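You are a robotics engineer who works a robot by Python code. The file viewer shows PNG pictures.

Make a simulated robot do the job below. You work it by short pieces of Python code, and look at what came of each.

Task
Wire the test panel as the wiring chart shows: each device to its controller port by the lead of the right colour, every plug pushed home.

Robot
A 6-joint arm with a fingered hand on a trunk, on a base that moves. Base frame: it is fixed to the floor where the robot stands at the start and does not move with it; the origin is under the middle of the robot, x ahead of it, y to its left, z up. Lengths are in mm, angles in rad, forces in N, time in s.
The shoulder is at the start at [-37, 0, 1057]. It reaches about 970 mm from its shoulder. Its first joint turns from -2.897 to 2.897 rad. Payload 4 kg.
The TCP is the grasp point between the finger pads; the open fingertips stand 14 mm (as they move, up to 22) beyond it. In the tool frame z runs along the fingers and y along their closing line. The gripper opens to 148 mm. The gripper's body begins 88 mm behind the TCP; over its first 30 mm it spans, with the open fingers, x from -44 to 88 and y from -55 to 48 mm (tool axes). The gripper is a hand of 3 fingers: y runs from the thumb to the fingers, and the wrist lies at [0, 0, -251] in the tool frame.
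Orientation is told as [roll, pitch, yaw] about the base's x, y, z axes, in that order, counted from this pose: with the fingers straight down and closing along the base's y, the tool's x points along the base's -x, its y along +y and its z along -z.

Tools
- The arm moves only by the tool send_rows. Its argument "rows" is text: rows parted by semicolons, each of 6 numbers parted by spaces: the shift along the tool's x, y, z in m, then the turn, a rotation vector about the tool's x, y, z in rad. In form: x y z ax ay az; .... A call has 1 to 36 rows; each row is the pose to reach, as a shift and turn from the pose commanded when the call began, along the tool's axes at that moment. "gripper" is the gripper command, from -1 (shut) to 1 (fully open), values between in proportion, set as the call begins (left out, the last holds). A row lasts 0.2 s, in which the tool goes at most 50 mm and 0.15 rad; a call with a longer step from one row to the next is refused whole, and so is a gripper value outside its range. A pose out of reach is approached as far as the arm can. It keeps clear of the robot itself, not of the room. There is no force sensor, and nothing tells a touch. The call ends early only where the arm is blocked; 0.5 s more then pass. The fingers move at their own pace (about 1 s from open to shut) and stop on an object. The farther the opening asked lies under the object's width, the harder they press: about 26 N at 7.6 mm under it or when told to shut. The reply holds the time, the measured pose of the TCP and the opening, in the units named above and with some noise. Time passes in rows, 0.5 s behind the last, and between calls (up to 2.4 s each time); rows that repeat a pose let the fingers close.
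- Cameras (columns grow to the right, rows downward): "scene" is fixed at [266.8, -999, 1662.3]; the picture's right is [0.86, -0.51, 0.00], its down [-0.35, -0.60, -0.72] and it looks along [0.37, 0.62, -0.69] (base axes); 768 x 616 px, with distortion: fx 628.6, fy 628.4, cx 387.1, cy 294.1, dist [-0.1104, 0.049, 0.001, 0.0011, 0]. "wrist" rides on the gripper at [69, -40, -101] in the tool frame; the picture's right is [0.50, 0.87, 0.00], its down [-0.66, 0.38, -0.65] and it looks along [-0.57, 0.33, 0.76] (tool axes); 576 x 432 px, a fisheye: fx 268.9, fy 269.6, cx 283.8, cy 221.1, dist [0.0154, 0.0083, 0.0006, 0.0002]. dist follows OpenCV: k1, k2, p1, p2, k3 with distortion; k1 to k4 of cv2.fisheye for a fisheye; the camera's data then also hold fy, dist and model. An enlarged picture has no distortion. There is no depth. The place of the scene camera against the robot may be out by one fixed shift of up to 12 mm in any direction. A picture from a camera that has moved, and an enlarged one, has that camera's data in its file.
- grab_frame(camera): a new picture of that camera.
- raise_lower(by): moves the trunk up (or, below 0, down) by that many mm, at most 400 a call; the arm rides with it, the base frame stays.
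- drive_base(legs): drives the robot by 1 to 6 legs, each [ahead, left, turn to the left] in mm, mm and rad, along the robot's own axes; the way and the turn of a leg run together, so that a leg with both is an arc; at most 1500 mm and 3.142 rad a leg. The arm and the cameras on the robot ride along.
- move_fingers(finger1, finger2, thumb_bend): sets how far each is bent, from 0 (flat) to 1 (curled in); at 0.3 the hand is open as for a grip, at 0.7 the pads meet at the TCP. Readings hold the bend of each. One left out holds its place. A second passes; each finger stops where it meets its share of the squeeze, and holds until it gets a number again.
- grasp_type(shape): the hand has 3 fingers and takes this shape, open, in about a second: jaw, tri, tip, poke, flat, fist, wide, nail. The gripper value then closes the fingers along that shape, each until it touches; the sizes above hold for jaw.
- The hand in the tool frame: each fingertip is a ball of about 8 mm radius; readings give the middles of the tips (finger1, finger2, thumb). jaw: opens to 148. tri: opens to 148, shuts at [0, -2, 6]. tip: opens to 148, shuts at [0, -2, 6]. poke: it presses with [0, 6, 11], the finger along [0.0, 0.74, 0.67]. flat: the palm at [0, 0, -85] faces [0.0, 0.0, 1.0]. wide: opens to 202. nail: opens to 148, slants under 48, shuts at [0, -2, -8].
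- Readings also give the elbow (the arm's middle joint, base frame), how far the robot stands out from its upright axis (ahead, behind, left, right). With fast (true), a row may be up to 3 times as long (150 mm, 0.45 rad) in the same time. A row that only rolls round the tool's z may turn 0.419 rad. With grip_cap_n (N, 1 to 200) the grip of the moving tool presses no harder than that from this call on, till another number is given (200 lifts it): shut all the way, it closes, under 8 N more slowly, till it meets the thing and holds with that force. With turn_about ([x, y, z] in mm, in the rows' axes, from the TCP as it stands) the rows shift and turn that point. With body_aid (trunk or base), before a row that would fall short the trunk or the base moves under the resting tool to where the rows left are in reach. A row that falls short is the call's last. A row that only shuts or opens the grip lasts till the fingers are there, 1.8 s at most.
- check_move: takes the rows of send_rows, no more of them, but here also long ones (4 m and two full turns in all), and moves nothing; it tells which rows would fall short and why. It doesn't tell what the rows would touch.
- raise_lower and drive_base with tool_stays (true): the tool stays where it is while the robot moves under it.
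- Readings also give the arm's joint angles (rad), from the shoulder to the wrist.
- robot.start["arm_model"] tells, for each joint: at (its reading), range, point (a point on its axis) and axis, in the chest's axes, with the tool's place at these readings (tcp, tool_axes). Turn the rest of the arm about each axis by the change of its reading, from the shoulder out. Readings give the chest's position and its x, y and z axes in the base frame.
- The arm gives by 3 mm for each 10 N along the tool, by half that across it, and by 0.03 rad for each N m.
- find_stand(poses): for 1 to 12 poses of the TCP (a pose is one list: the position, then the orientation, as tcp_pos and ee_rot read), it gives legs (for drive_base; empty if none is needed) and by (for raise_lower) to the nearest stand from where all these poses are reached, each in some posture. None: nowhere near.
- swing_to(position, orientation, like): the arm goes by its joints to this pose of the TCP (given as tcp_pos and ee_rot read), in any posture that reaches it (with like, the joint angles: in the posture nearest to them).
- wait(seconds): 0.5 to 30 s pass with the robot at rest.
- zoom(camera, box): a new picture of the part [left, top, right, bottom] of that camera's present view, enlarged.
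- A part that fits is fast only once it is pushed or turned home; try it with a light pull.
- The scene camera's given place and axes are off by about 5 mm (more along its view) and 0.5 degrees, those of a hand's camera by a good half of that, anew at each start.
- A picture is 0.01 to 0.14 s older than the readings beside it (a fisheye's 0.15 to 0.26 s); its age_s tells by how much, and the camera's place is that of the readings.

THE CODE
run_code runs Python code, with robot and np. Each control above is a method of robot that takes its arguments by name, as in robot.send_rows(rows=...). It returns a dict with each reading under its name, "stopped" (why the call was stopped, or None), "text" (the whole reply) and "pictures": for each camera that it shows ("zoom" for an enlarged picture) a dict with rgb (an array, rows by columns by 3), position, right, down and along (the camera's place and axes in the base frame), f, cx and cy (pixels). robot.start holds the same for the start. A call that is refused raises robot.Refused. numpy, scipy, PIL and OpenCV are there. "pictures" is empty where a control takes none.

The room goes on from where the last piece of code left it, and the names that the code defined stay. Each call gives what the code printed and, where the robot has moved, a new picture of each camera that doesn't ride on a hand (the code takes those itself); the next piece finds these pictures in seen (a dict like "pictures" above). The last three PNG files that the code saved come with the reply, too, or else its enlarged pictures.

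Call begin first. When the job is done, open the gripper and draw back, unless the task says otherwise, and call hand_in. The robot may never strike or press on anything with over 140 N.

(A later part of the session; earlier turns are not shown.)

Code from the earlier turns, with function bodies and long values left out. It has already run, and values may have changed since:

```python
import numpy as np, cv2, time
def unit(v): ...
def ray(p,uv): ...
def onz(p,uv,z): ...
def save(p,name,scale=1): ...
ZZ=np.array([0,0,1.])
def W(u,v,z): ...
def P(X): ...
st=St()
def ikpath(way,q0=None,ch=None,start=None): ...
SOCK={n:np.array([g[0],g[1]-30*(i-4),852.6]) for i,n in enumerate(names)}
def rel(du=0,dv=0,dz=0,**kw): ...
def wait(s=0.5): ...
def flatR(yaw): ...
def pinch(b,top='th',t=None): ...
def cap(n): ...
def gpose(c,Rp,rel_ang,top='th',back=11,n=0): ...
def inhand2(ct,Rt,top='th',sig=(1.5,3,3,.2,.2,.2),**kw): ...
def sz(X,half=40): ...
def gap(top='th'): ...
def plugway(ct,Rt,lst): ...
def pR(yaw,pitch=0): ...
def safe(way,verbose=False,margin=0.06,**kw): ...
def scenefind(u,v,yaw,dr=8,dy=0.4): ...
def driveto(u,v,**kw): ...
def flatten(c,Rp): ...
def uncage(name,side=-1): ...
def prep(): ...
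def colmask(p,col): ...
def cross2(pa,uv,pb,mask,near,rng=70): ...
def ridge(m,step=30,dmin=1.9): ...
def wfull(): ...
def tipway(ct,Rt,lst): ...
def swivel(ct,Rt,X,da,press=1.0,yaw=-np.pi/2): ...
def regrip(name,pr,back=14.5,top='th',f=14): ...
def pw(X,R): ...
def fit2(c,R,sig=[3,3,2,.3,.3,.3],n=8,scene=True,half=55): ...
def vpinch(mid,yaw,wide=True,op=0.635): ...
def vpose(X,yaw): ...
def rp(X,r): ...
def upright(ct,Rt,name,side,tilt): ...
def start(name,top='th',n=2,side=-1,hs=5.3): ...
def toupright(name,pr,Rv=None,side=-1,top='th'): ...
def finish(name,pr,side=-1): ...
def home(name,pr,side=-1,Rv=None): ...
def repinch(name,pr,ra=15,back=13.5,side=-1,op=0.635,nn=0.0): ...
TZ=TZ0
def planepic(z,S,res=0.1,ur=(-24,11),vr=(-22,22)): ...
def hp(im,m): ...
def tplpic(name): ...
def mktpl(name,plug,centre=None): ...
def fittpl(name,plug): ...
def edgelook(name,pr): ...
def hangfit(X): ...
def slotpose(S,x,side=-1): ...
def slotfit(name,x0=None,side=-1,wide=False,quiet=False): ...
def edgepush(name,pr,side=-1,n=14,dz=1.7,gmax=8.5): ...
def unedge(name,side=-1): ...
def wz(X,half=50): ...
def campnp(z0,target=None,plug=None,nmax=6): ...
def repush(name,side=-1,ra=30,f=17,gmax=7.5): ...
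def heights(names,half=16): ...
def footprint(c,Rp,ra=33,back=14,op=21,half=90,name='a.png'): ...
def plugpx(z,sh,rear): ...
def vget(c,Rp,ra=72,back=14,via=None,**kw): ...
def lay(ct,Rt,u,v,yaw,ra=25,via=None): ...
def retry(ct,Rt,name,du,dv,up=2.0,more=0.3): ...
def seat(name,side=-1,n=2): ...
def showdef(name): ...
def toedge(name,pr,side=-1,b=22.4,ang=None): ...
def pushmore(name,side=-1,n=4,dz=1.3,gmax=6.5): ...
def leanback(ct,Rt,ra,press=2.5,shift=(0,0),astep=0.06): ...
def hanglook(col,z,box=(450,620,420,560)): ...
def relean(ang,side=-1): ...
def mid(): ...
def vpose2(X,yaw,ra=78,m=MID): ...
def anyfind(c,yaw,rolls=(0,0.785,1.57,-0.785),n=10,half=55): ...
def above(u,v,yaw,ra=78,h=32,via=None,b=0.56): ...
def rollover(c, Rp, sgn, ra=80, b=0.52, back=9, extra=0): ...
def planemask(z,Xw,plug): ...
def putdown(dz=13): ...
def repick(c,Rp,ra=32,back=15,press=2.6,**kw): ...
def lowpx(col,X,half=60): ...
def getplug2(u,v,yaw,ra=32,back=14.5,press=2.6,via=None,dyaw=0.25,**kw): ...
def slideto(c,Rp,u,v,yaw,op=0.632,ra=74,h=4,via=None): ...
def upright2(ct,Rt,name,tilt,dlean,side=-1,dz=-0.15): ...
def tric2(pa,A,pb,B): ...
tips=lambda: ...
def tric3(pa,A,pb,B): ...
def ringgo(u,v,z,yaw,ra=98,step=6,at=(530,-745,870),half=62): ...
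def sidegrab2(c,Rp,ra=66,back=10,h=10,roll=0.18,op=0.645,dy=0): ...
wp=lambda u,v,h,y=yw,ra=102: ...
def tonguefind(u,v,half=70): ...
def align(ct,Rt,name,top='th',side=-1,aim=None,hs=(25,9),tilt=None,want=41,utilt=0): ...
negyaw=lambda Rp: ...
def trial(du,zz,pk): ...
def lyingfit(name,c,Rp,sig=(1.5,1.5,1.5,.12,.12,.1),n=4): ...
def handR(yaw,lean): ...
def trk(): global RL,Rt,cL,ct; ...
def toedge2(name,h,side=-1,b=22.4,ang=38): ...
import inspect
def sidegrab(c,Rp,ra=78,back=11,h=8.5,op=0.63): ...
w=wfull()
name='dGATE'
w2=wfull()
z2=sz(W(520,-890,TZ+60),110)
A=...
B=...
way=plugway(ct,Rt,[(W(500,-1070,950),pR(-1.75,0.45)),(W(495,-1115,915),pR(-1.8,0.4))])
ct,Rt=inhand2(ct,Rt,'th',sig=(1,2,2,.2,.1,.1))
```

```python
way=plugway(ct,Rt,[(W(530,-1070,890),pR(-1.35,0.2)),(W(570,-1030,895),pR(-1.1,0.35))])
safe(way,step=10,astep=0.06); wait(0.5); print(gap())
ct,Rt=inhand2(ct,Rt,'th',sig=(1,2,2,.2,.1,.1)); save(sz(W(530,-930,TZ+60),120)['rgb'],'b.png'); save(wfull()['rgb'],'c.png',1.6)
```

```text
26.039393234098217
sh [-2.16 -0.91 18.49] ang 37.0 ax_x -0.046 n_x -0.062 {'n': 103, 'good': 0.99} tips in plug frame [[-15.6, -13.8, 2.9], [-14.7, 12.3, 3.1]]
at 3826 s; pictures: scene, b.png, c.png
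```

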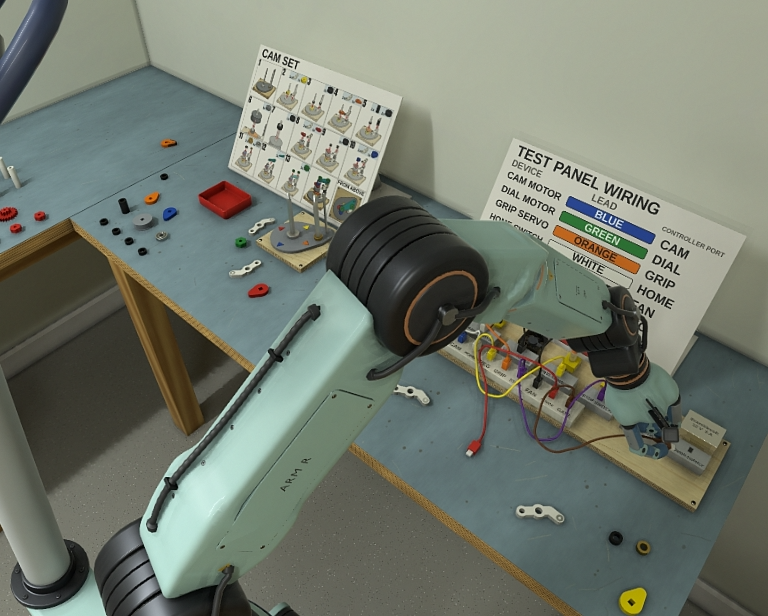

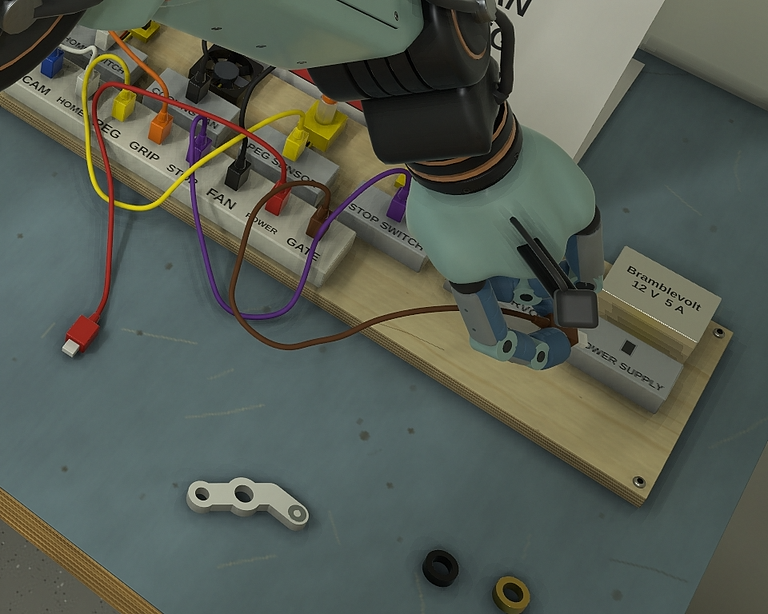

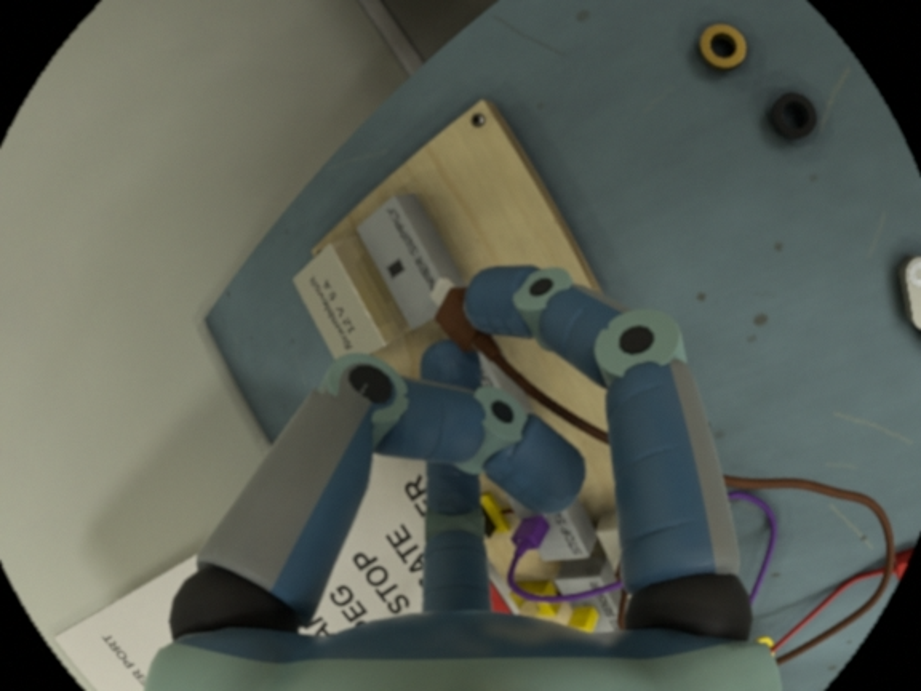

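```python
w2=wfull(); z2=sz(W(530,-930,TZ+60),120)
def tri2(pa,a,pb,b):
    A=np.zeros((3,3)); y=np.zeros(3)
    for p_,q in ((pa,a),(pb,b)):
        d=unit(ray(p_,np.array(q,float))); M=np.eye(3)-np.outer(d,d); A+=M; y+=M@np.array(p_['position'],float)
    return np.linalg.solve(A,y)
for a,b in [((720,296),(293,275)),((697,341),(330,243)),((602,287),(388,340))]: print(P(tri2(z2,a,w2,np.array(b)/1.6)).round())
driveto(65,-900,tool_stays=True); print(gap())
way=plugway(ct,Rt,[(W(598,-1015,912),pR(-1.25,0.85)),(W(616,-1006,900),pR(-1.45,1.3))])
safe(way,step=10,astep=0.06,verbose=True); wait(0.5); print(gap())
ct,Rt=inhand2(ct,Rt,'th',sig=(1,2,2,.2,.1,.1)); save(st.im,'a.png'); save(wfull()['rgb'],'c.png',1.6)
```

```text
[  681. -1089.   864.]
[  643. -1089.   862.]
[  686. -1031.   814.]
base [  62.89 -901.39    0.01] tcp [  563. -1018.   908.] [536.0, 307.0, 356.0, 260.0]
26.039393234098217
[[ 0.05  0.37  0.    1.79 -0.59  0.69 -1.51  0.  ]
 [ 0.12  0.41  0.    1.65 -0.27  0.81 -1.79  0.  ]
 [ 0.18  0.47  0.    1.49 -0.04  0.97 -1.96  0.  ]
 [ 0.24  0.53  0.    1.39  0.13  1.07 -2.04  0.  ]
 [ 0.29  0.6   0.    1.3   0.28  1.18 -2.09  0.  ]
 [ 0.34  0.68  0.    1.21  0.41  1.29 -2.11  0.  ]] [ 0.34  0.68  0.    1.21  0.41  1.29 -2.11  0.  ]
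26.039393234098217
sh [-2.18 -1.3  18.51] ang 38.4 ax_x -0.047 n_x -0.037 {'n': 103, 'good': 0.93} tips in plug frame [[-15.8, -13.7, 3.3], [-14.9, 12.3, 2.9]]
at 3835 s; pictures: scene, a.png, c.png
```

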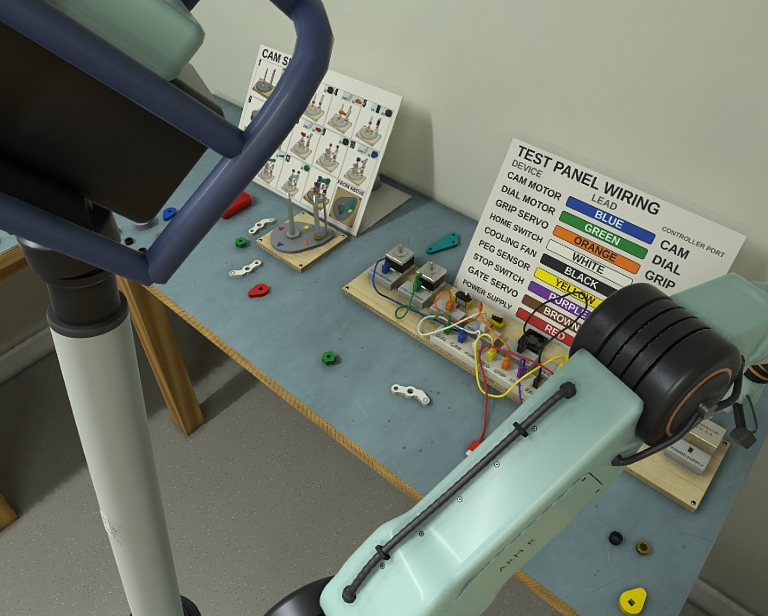

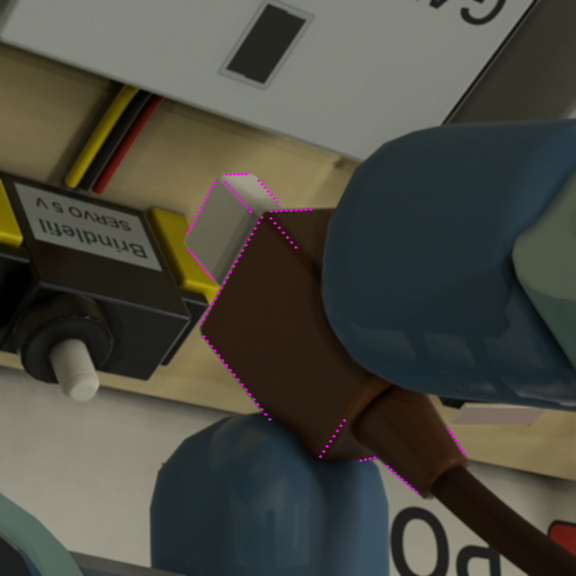

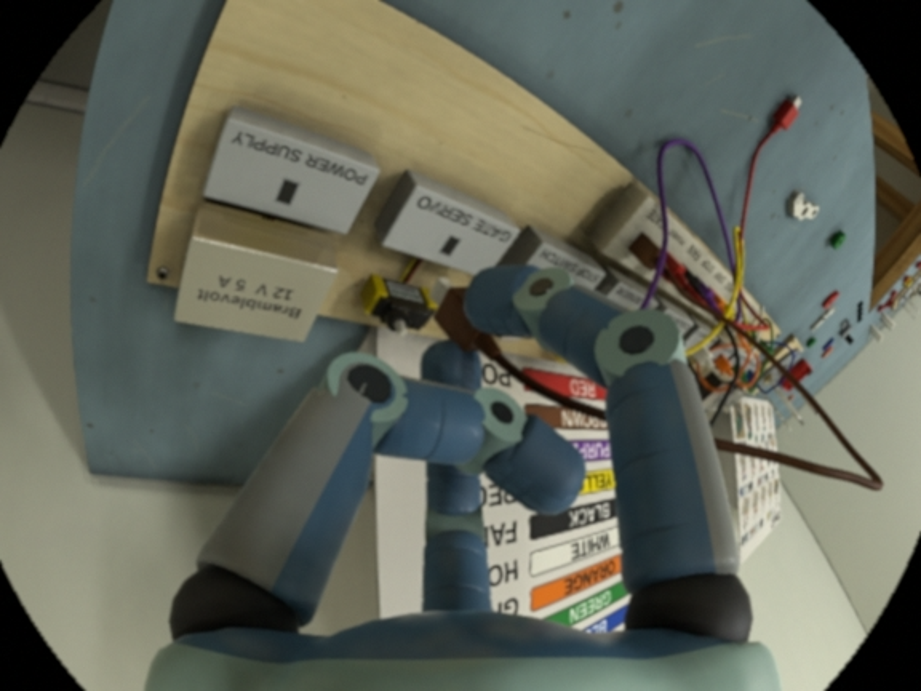

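```python
ct,Rt=align(ct,Rt,name,aim=(-0.4,-0.1),hs=(24,9),tilt=0.02)
```

```text
sh [-1.87 -1.4  18.12] ang 37.8 ax_x -0.056 n_x -0.063 {'n': 105, 'good': 0.96} tips in plug frame [[-15.7, -13.3, 2.5], [-14.5, 12.7, 2.7]]
avgfit [-1.8  -1.43 17.98] sd [0.03 0.01 0.05] {'n': 105, 'good': 0.93} tips in plug frame [[-15.6, -13.2, 2.4], [-14.4, 12.8, 2.6]]
avgfit [-1.98 -1.32 18.22] sd [0.05 0.02 0.09] {'n': 104, 'good': 0.99} tips in plug frame [[-15.6, -13.5, 2.7], [-14.6, 12.5, 3.0]]
tip [-0.56  0.61 10.03] diff [-0.69  0.45  1.16] lean [-0.011 -0.027] tw -0.002 moved [0.07 0.03 0.06] 0.99 pnp 2 0.0 (True, 0.97)
tip [-0.1  -0.84  4.51] diff [-0.39 -0.29  1.68] lean [-0.001 -0.022] tw 0.003 moved [0.05 0.03 0.08] 0.99 pnp 2 0.01 (True, 0.97)
tip [-0.9  -0.04  2.43] diff [-0.95 -0.08  1.77] lean [ 0.002 -0.023] tw 0.005 moved [0.05 0.03 0.03] 0.97 pnp 2 0.01 (True, 0.92)
tip [-0.11  0.65  1.36] diff [-0.56  0.65  1.79] lean [ 0.001 -0.022] tw 0.005 moved [0.05 0.03 0.03] 0.97 pnp 2 0.04 (True, 0.88)
tip [-0.16 -0.95 -0.29] diff [-0.41 -0.42  1.7 ] lean [ 0.003 -0.023] tw 0.003 moved [0.46 0.39 0.26] 0.97 pnp 2 0.01 (True, 0.96)
tip [-0.29 -1.09 -1.11] diff [-0.53 -0.56  2.17] lean [ 0.    -0.022] tw 0.003 moved [0.74 0.68 0.55] 0.96 pnp 2 0.02 (True, 0.98)
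tilt 0.02
at 3843 s; pictures: scene, a.png
```

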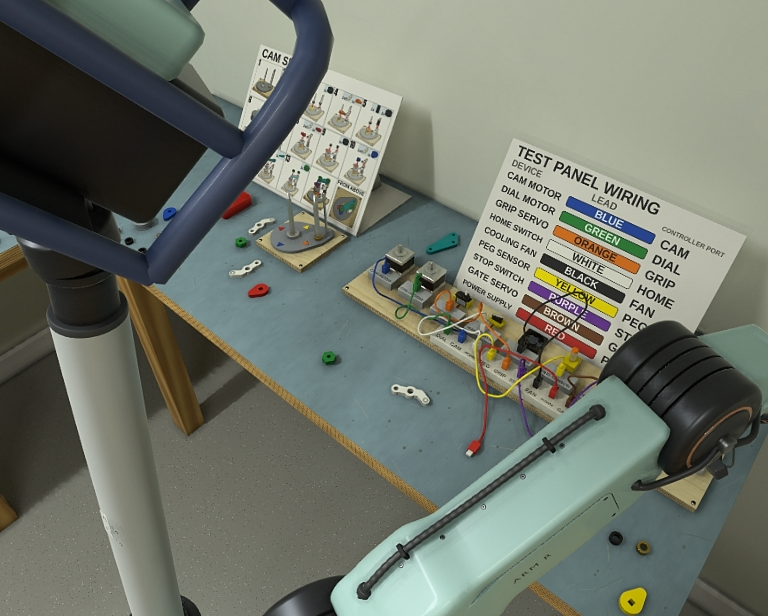

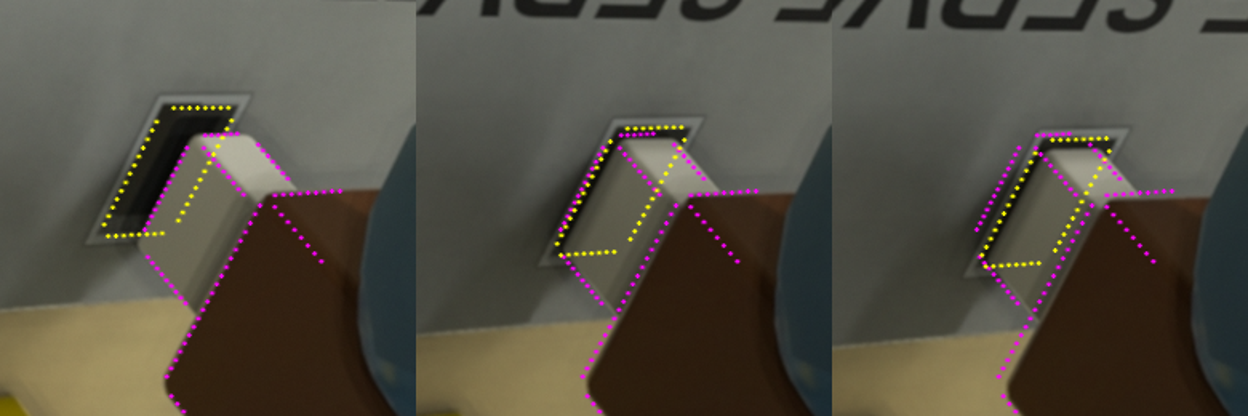

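```python
rel(0,0.4,-0.4); wait(0.5)
pr=seat(name,n=3)
```

```text
dGATE h 6.1 lean [-0.05 -0.07] tw -0.02 off [ 0.2 -0. ] sc 0.78 pin [-15.1  -1.5   4.5] gap 26.0 give [ 0.1 -0.4  2.1] pnp 2
dGATE h 5.2 lean [-0.03 -0.  ] tw 0.02 off [0.1 0.1] sc 0.79 pin [-15.3  -1.5   4.2] gap 24.6 give [-0.1 -0.4  2.3] pnp 2
dGATE h 5.5 lean [0.01 0.01] tw -0.01 off [ 0.3 -0. ] sc 0.78 pin [-14.6  -1.5   4.1] gap 25.6 give [ 0.  -0.3  2.9] pnp 2
dGATE h 5.4 lean [-0.01  0.02] tw 0.01 off [ 0.3 -0. ] sc 0.79 pin [-14.5  -1.9   4.4] gap 24.5 give [ 0.4 -0.4  3.6] pnp 2
at 3850 s; pictures: scene, a.png
```

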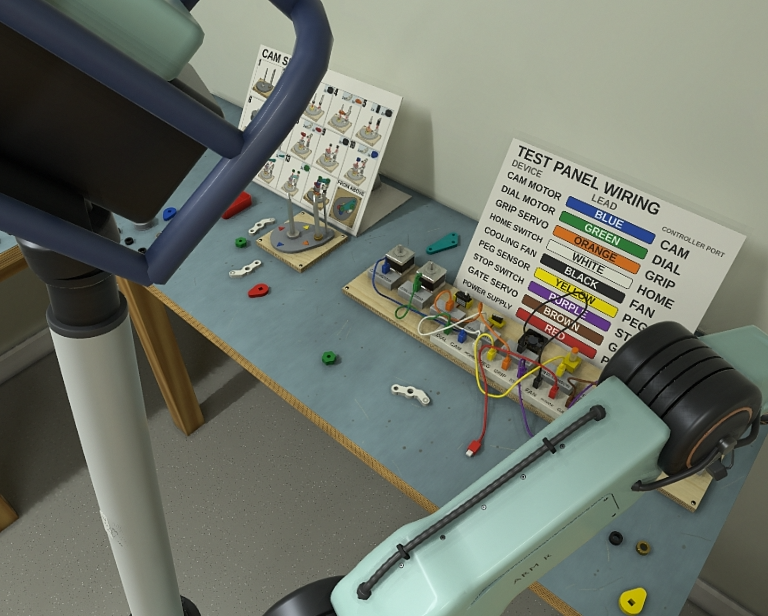

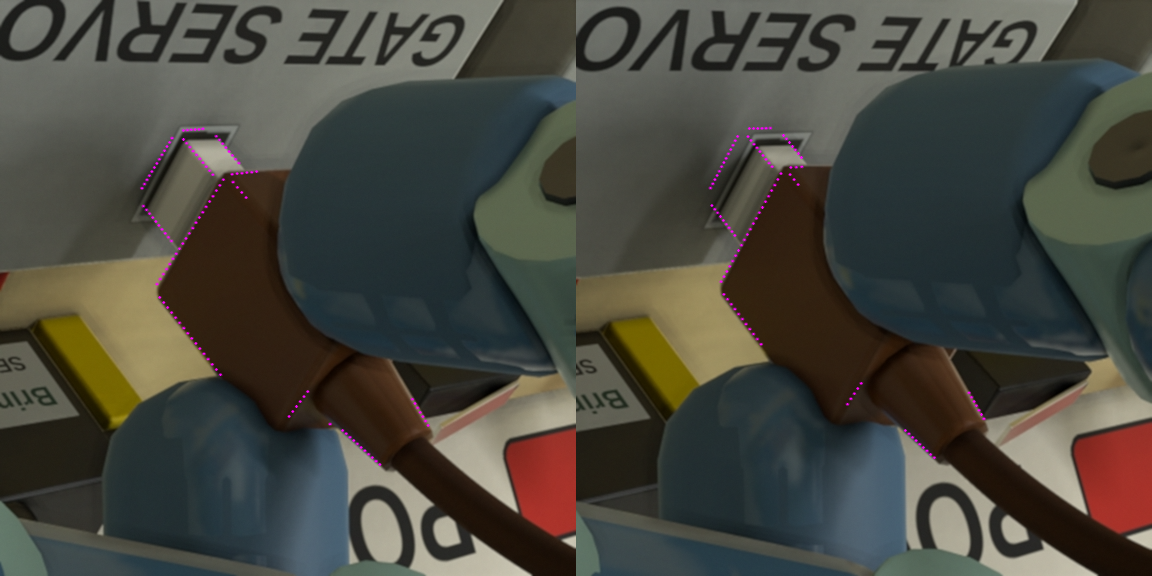

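```python
pr=toedge(name,pr,ang=38)
if abs(st.pin[2])<3.6 and st.pin[0]<-20 and st.h<7: pr=edgepush(name,pr)
```

```text
dGATE h 5.4 lean [ 0.15 -0.06] tw -0.04 off [-0.   0.1] sc 0.75 pin [-23.5   4.1   0.4] gap 34.2 give [ 0.  -0.   0.9] pnp 2
   want [-3.9  1.1 -0.4]
dGATE h 6.2 lean [0.02 0.02] tw -0.05 off [0.3 0. ] sc 0.77 pin [-23.3  -0.2  -0.3] gap 21.6 give [0.2 0.1 1.5] pnp 2
dGATE h 5.7 lean [-0.02 -0.  ] tw -0.01 off [ 0.3 -0. ] sc 0.75 pin [-23.9  -1.3   1. ] gap 20.5 give [0.3 0.  2. ] pnp 2
dGATE h 5.9 lean [0.01 0.04] tw -0.01 off [0.2 0. ] sc 0.76 pin [-23.2  -0.9  -0.2] gap 18.7 give [ 0.3 -0.2  2.9] pnp 2
dGATE h 5.3 lean [0.02 0.01] tw -0.0 off [0.  0.1] sc 0.77 pin [-23.1  -0.9   0.2] gap 19.1 give [-0.4 -0.6  3.7] pnp 2
dGATE h 4.8 lean [0.02 0.03] tw -0.01 off [ 0.1 -0.1] sc 0.78 pin [-22.2  -0.   -0.5] gap 19.1 give [ 0.2 -0.9  4. ] pnp 2
dGATE h 4.0 lean [-0.   -0.02] tw -0.01 off [0.2 0.1] sc 0.78 pin [-22.5  -0.3  -0.5] gap 19.4 give [-0.1 -0.5  4.6] pnp 2
dGATE h 3.7 lean [-0.01 -0.03] tw -0.01 off [0.2 0.1] sc 0.78 pin [-22.3  -0.9   0.1] gap 19.8 give [-0.3 -0.8  5.5] pnp 2
dGATE h 0.3 lean [-0.04 -0.05] tw -0.02 off [-0.1 -0.2] sc 0.77 pin [-22.6  -1.4   0.7] gap 19.8 give [-0.2 -0.8  4.2] pnp 2
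dGATE h -0.1 lean [-0.02 -0.02] tw -0.04 off [0.  0.1] sc 0.77 pin [-21.8  -1.    0.4] gap 19.8 give [-0.1 -0.8  4.7] pnp 2
at 3866 s; pictures: scene, b.png, a.png
```

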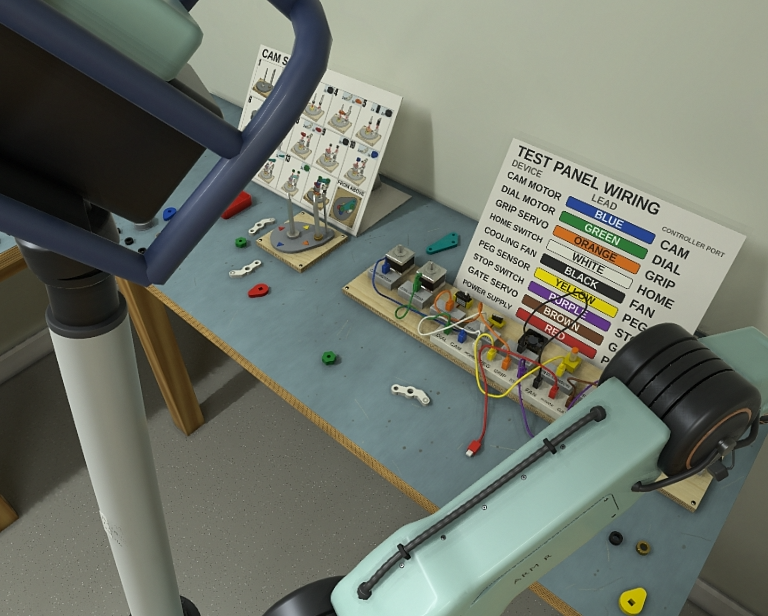

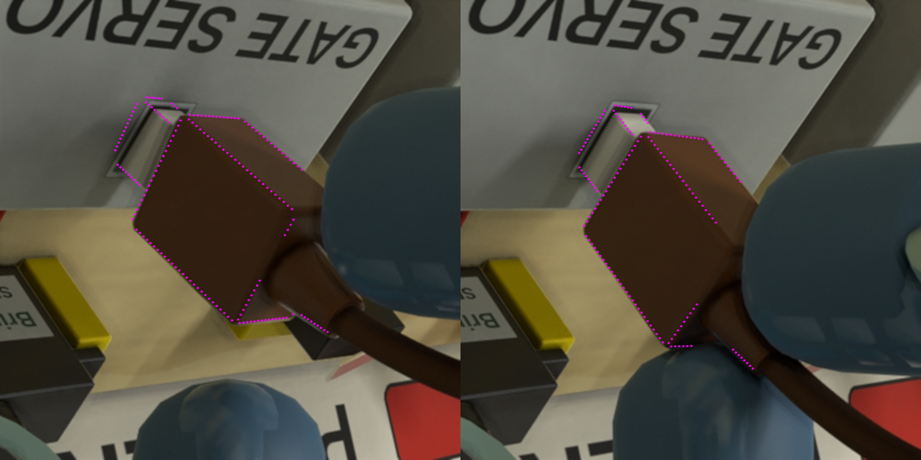

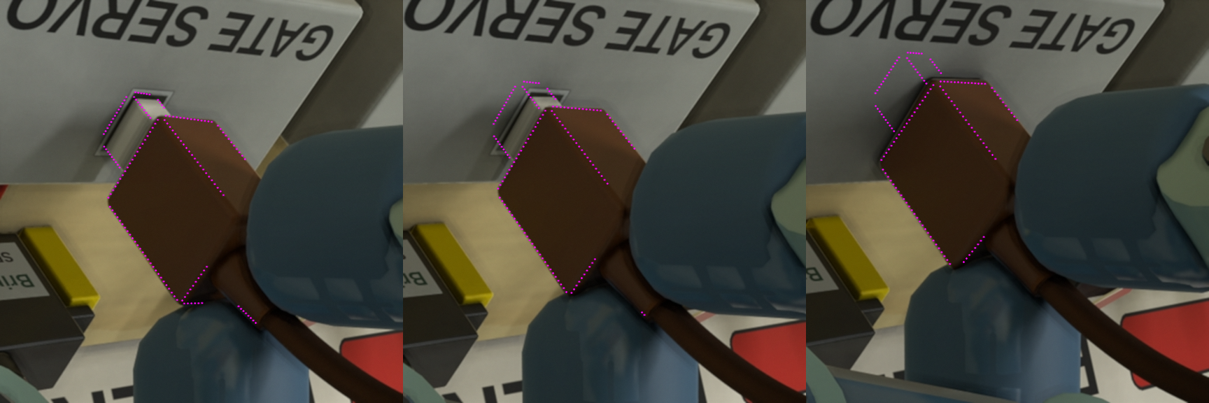

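```python
rel(0,0,-0.5); pr=unedge(name); st.tpl=None
rel(0,-12,10,step=8); rel(0,-25,25,step=12); rel(-10,-35,70,step=25,free=True)
cap(20); pinch(0.56)
p,R=vpose2(W(500,-1080,TZ+8),-1.6,70)
safe([(p+ZZ*200,R)],free=True); wait(0.5)
driveto(0,-740,tool_stays=True)
w=wfull(); z=sz(W(530,-900,TZ+50),130)
save(w['rgb'],'a.png',1.8); save(z['rgb'],'c.png')
```

```text
last give 6.0
dGATE h -0.3 lean [ 0.01 -0.01] tw -0.04 off [0.  0.1] sc 0.71 pin [-29.1  -0.1  -3.2] gap 45.5 give [ 0.  -0.   1.5] pnp 2
base [   3.68 -740.53   -0.  ] tcp [  501. -1086.  1037.] [565.0, 307.0, 356.0, 367.0]
at 3884 s; pictures: scene, b.png, a.png, c.png
```

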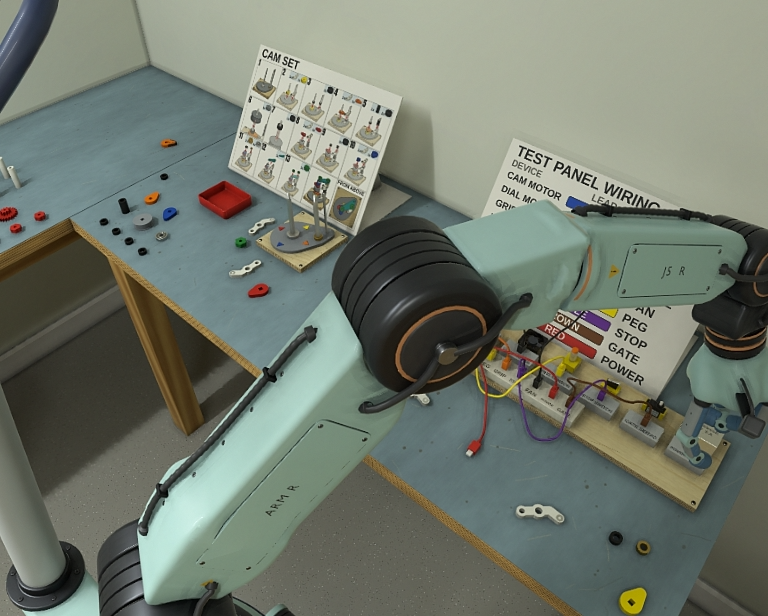

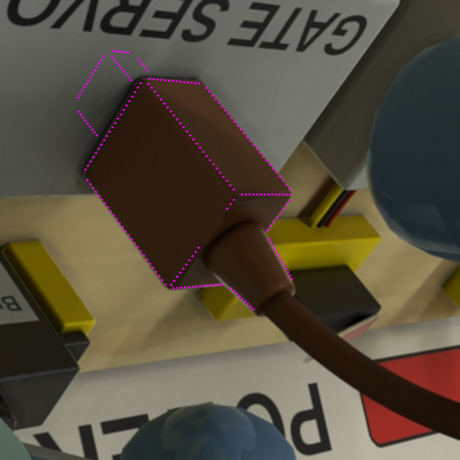

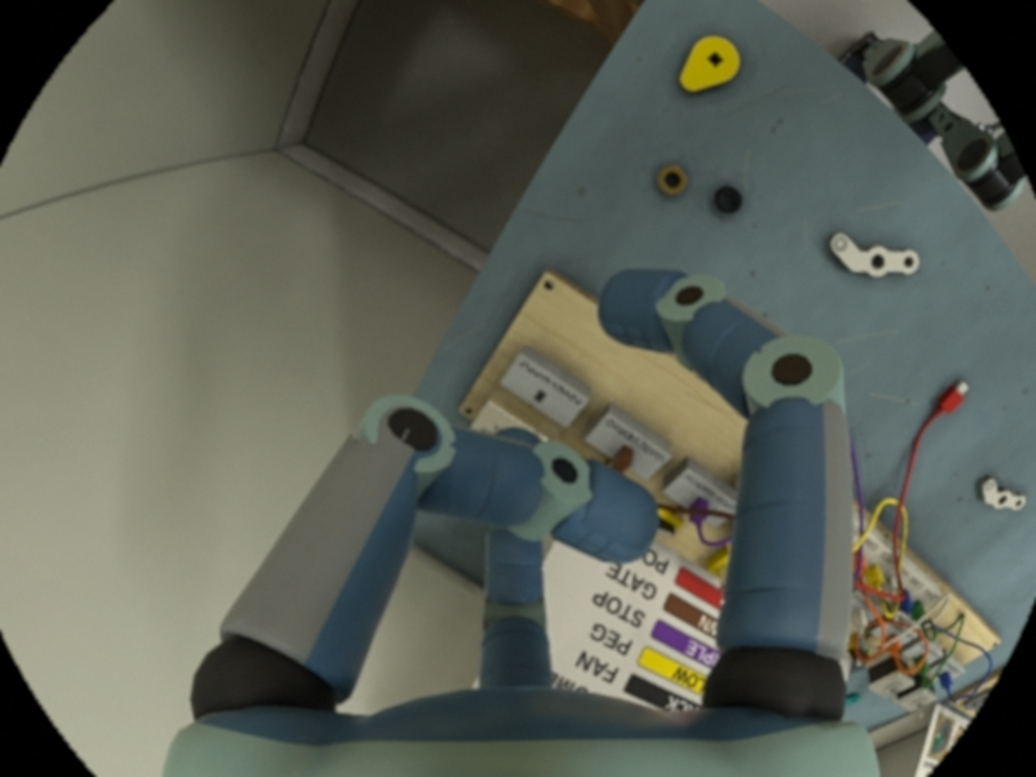

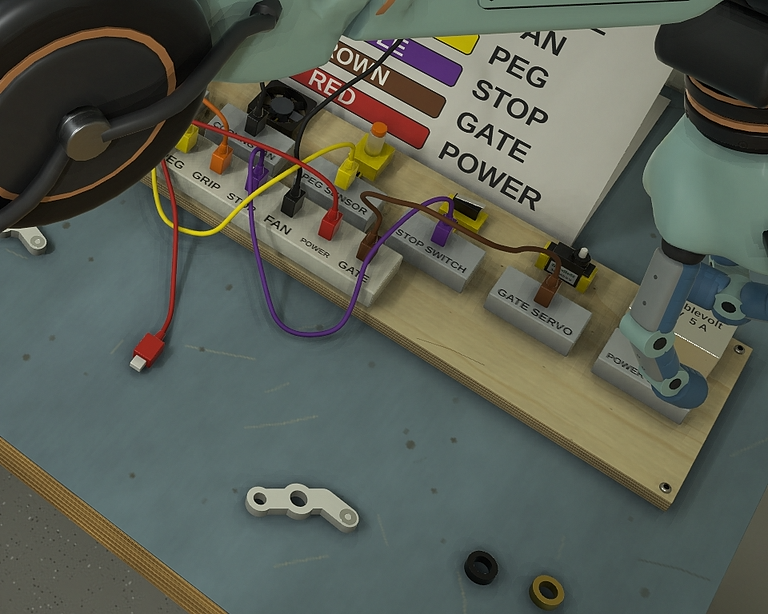

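```python
zA=z; wA=w
p,R=vpose2(W(420,-1000,TZ+8),-1.6,70)
safe([(p+ZZ*230,R)],free=True); wait(0.5)
z=sz(W(530,-860,TZ+50),120)
p,R=vpose2(W(420,-800,TZ+8),-2.2,70)
safe([(p+ZZ*230,R)],free=True); wait(0.5)
w=wfull()
save(w['rgb'],'a.png',1.8); save(z['rgb'],'c.png')
```

```text
at 3888 s; pictures: scene, a.png, c.png
```

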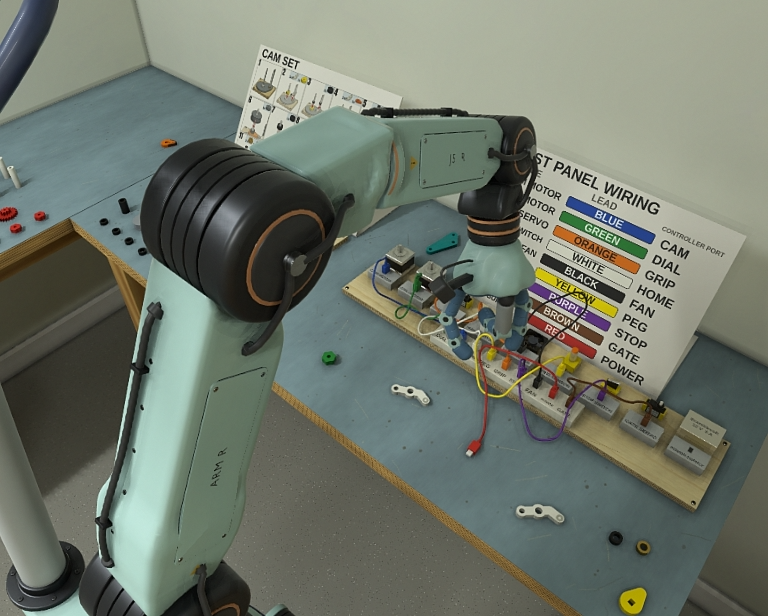

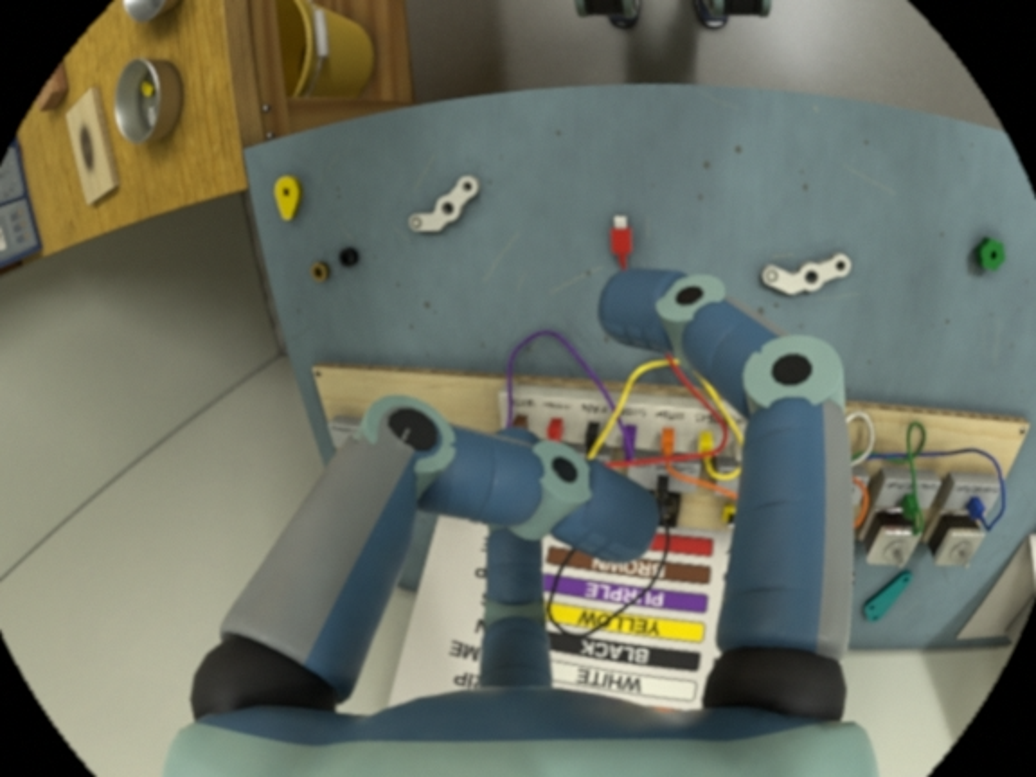

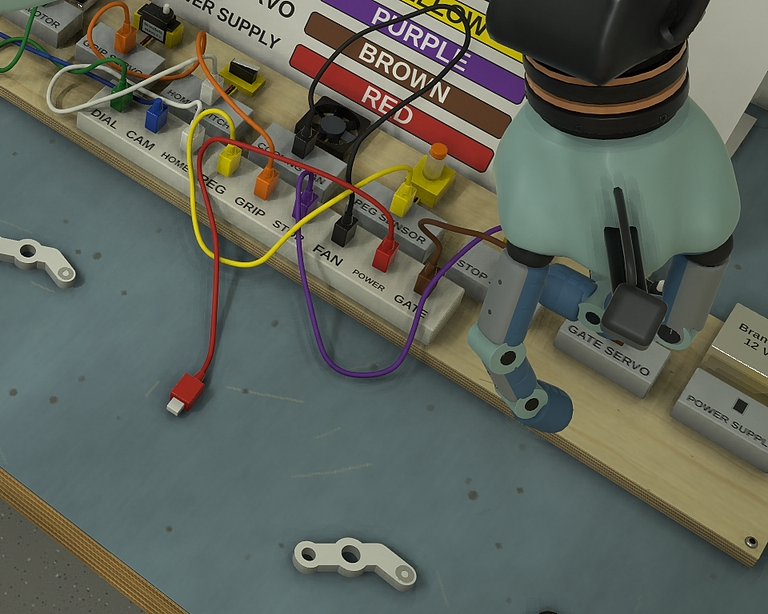

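```python
wB=w; zB=z
p,R=vpose2(W(520,-820,TZ+8),-2.2,78)
safe([(st.cmd[0]+ZZ*30,st.cmd[1]),(p+ZZ*260,R)],free=True); wait(0.5)
w=wfull(); z=sz(W(530,-900,TZ+80),100)
save(w['rgb'],'a.png',1.8); save(z['rgb'],'c.png')
```

```text
at 3890 s; pictures: scene, a.png, c.png
```

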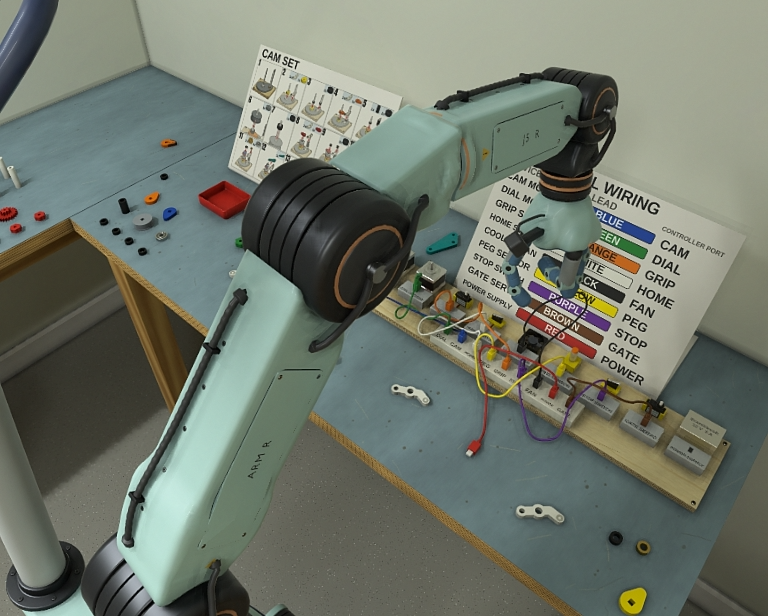

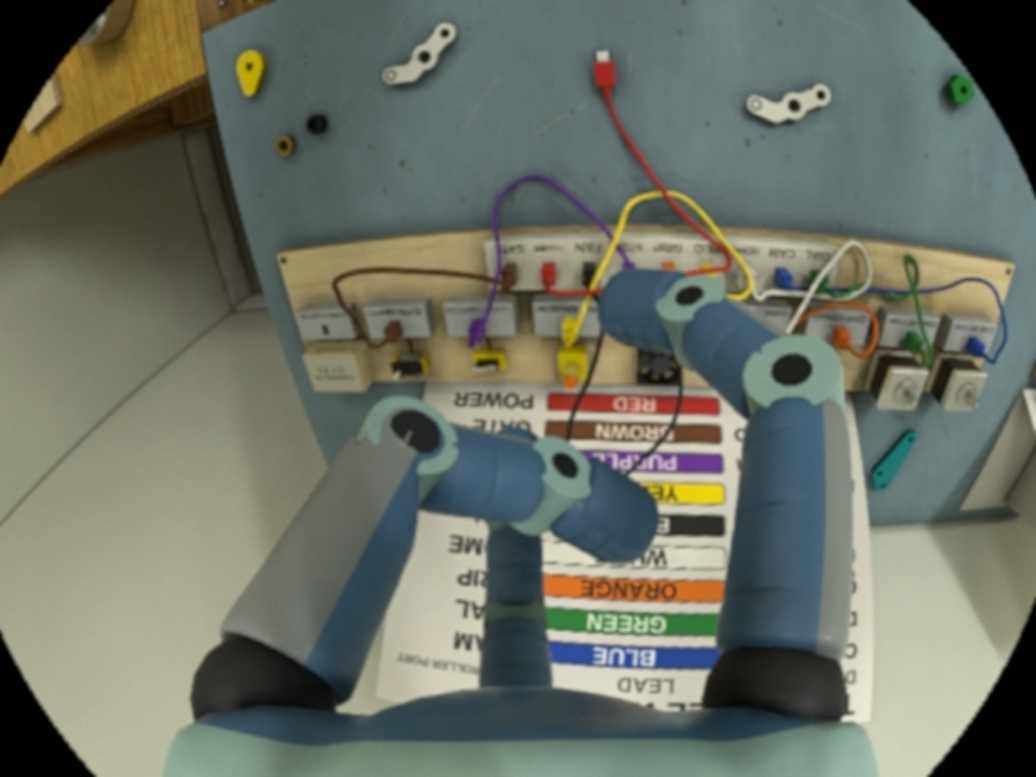

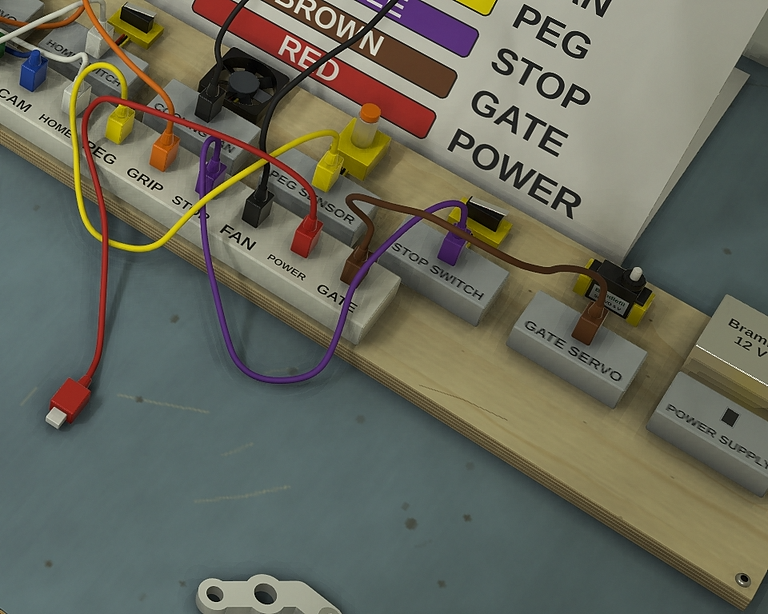

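```python
A=np.array([(370,232),(352,212),(355,197),(385,203),(420,216),(460,235),(500,256),(540,270),(580,272),(602,290)],float)
B=np.array([(508,287),(495,280),(470,276),(430,272),(390,270),(355,271),(338,278),(336,290),(345,310),(360,332),(375,345),(388,340)],float)/1.8
tric3(z,A,w,B)
print('purple')
A=np.array([(203,200),(210,270),(232,355),(275,380),(320,370),(343,310),(365,262),(400,225),(440,204)],float)
B=np.array([(628,262),(600,225),(560,186),(535,177),(510,186),(497,210),(496,260),(496,300),(488,335),(474,345)],float)/1.8
tric3(z,A,w,B)
print('red')
A=np.array([(92,372),(102,310),(106,240),(97,180),(86,130),(100,101),(140,106),(200,125),(260,152),(300,178),(314,205)],float)
B=np.array([(607,95),(615,120),(640,158),(665,190),(700,225),(722,250),(730,265),(715,271),(685,275),(600,292),(560,293),(549,285)],float)/1.8
tric3(z,A,w,B)
```

```text
[370. 232.] [array([ 555., -881.,  913.])]
[352. 212.] [array([ 559., -868.,  916.])]
[355. 197.] [array([ 544., -871.,  945.])]
[385. 203.] [array([ 531., -889.,  967.])]
[420. 216.] [array([ 523., -908.,  981.])]
[460. 235.] [array([ 519., -928.,  988.])]
[500. 256.] [array([ 526., -946.,  981.])]
[540. 270.] [array([ 549., -960.,  961.])]
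[580. 272.] [array([ 592., -972.,  924.]), array([ 604., -971.,  910.])]
[602. 290.] [array([ 612., -982.,  898.]), array([ 613., -982.,  897.])]
purple
[203. 200.] [array([ 541., -797.,  883.])]
[210. 270.] [array([ 527., -816.,  853.])]
[232. 355.] [array([ 508., -846.,  823.])]
[275. 380.] [array([ 509., -871.,  824.])]
[320. 370.] [array([ 528., -887.,  827.])]
[343. 310.] [array([ 547., -883.,  858.])]
[365. 262.] [array([ 565., -881.,  879.])]
[400. 225.] [array([ 592., -884.,  886.])]
[440. 204.] [array([ 612., -895.,  893.])]
red
[ 92. 372.] []
[102. 310.] [array([ 450., -795.,  880.]), array([ 478., -782.,  837.])]
[106. 240.] [array([ 502., -765.,  860.])]
[ 97. 180.] [array([ 526., -742.,  869.])]
[ 86. 130.] [array([ 553., -716.,  867.]), array([ 571., -706.,  843.])]
[100. 101.] [array([ 533., -732.,  921.]), array([ 554., -721.,  894.])]
[140. 106.] [array([ 475., -783., 1006.]), array([ 555., -744.,  906.])]
[200. 125.] [array([ 561., -777.,  911.])]
[260. 152.] [array([ 569., -810.,  908.])]
[300. 178.] [array([ 561., -837.,  915.])]
[314. 205.] []
at 3890 s; pictures: none, as the robot has not moved
```

```python
name='dPOWER'; S=W(*SOCK[name])
c,Rp=scenefind(420,-795,-3.1)
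p,R=vpose2(W(420,-795,TZ+8),-2.8,74)
safe([(p+ZZ*220,R)],free=True)
driveto(-20,-720,tool_stays=True)
print(negyaw(Rp))
p2,R2=vpose2(c,negyaw(Rp),74); p3,R3=vpose2(W(420,-860,TZ+8),-1.6,74); p4,R4=gpose(W(420,-865,TZ+5),flatR(-1.6),33,'th',12,3)
print(ikpath([(p2+ZZ*70,R2),(p2,R2),(p3,R3),(p4+ZZ*60,R4),(p4,R4)],start=st.cmd).round(2)[::3])
```

```text
scene plug [ 418.6 -798.3  826.2] [-3.113  0.026  0.02 ] {'n': 163, 'good': 1.0}
base [ -16.87 -717.88   -0.01] tcp [ 414. -798. 1057.] [549.0, 307.0, 355.0, 260.0]
-3.112850792777345
[[ 0.12  0.33  0.    1.53 -0.08  1.37 -0.34  0.  ]
 [ 0.14  0.51  0.    1.65 -0.03  1.08 -0.16  0.  ]
 [ 0.12  0.56  0.    1.68 -0.14  0.97 -0.44  0.  ]
 [ 0.12  0.51  0.    1.77 -0.31  0.84 -0.87  0.  ]
 [ 0.16  0.46  0.    1.89 -0.43  0.63 -1.35  0.  ]
 [-0.1   0.5   0.    1.89 -1.03  1.03 -0.68  0.  ]]
at 3894 s; pictures: scene, 8424_zoom.png
```

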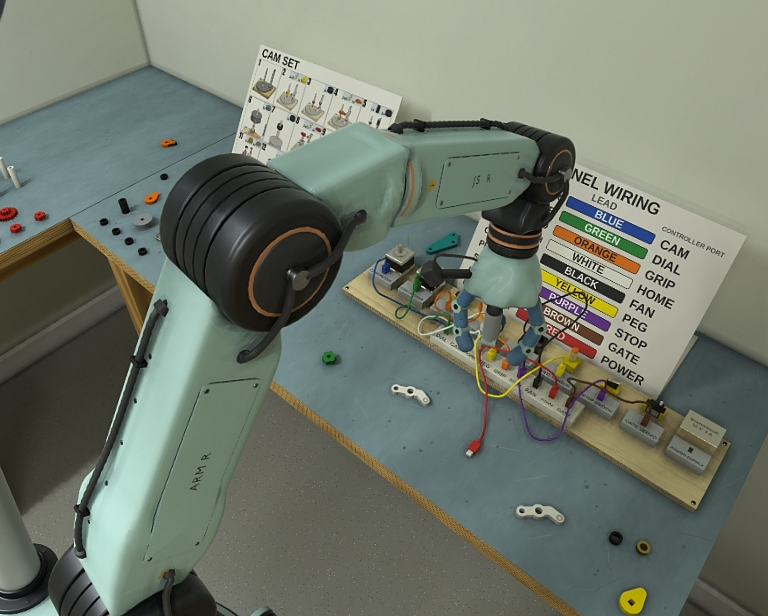

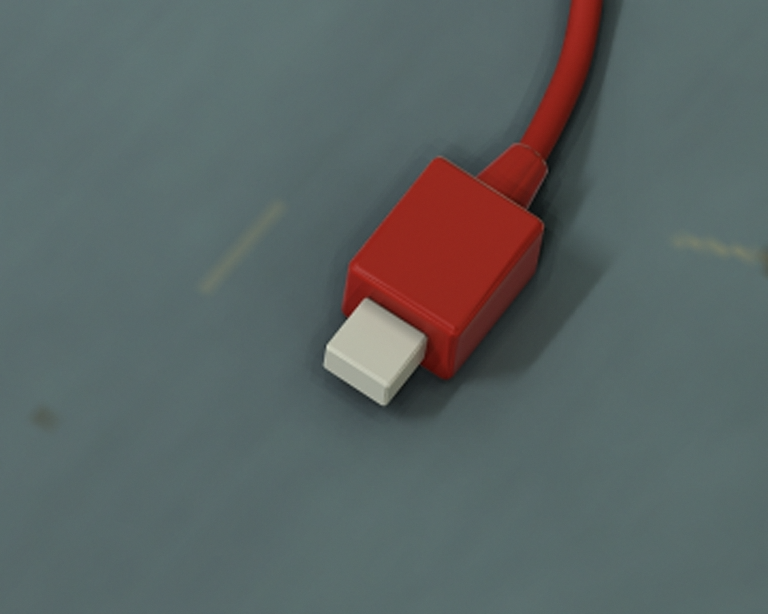

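```python
cA,RA=slideto(c,Rp,424,-872,-1.62)
save(sz(W(480,-820,TZ+10),100)['rgb'],'c.png')
```

```text
plug [ 418.4 -798.1  826.1] [-3.099 -0.001  0.039] {'n': 167, 'good': 1.0} low 1.8 e [0.1 1.  0.2]
ez [0.4 0.4 0.7] at table 2.0 6 30.1; 8 26.8; 26.7
sh [ 2.57 -6.68  9.93] ang 76.8 ax_x -0.063 n_x 0.153 {'n': 113, 'good': 0.9} tips in plug frame [[-11.8, -12.5, 2.7], [-13.4, 14.0, 0.1]]
26.74883175019051
plug [ 422.3 -871.4  829. ] [-1.865 -0.158  0.067] {'n': 163, 'good': 1.0} low 2.1 e [-1.6 -0.5  0.9]
at 3925 s; pictures: scene, b.png, c.png
```

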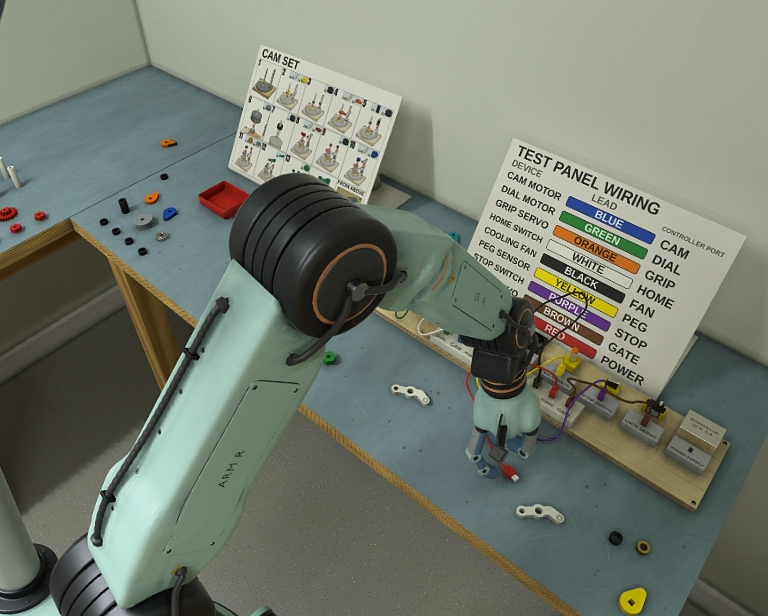

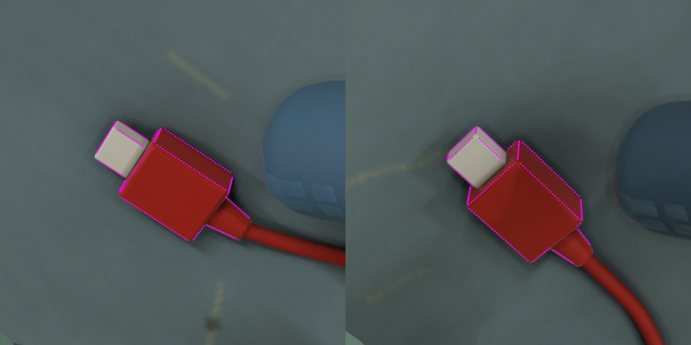

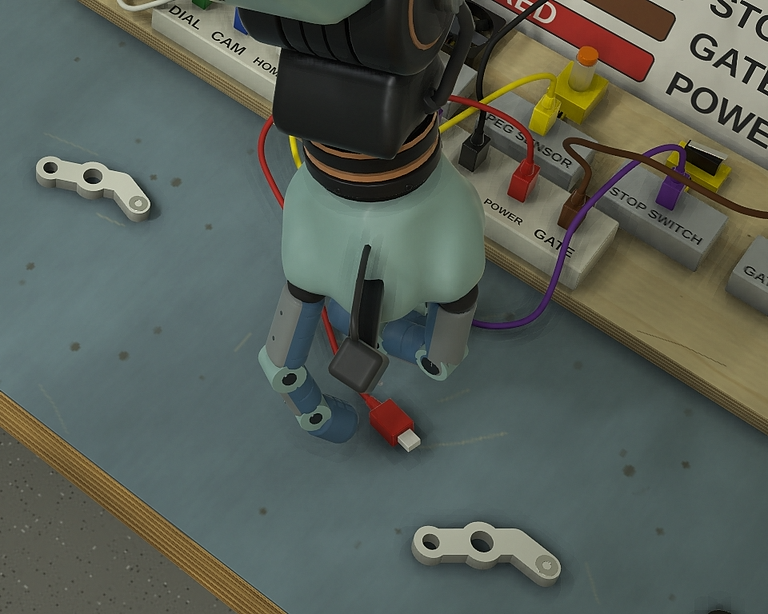

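```python
rel(-10,-20,60,step=20,free=True); rel(-20,-130,90,step=30,free=True); wait(0.5)
c,Rp=scenefind(422,-871,-1.86)
footprint(*flatten(c,Rp),ra=33); w=wfull(); z=sz(W(480,-800,TZ+30),90); save(z['rgb'],'b.png'); save(w['rgb'],'c.png',1.8)
```

```text
scene plug [ 424.9 -871.3  826.2] [-1.849 -0.13   0.065] {'n': 161, 'good': 1.0}
at 3928 s; pictures: scene, a.png, b.png, c.png
```

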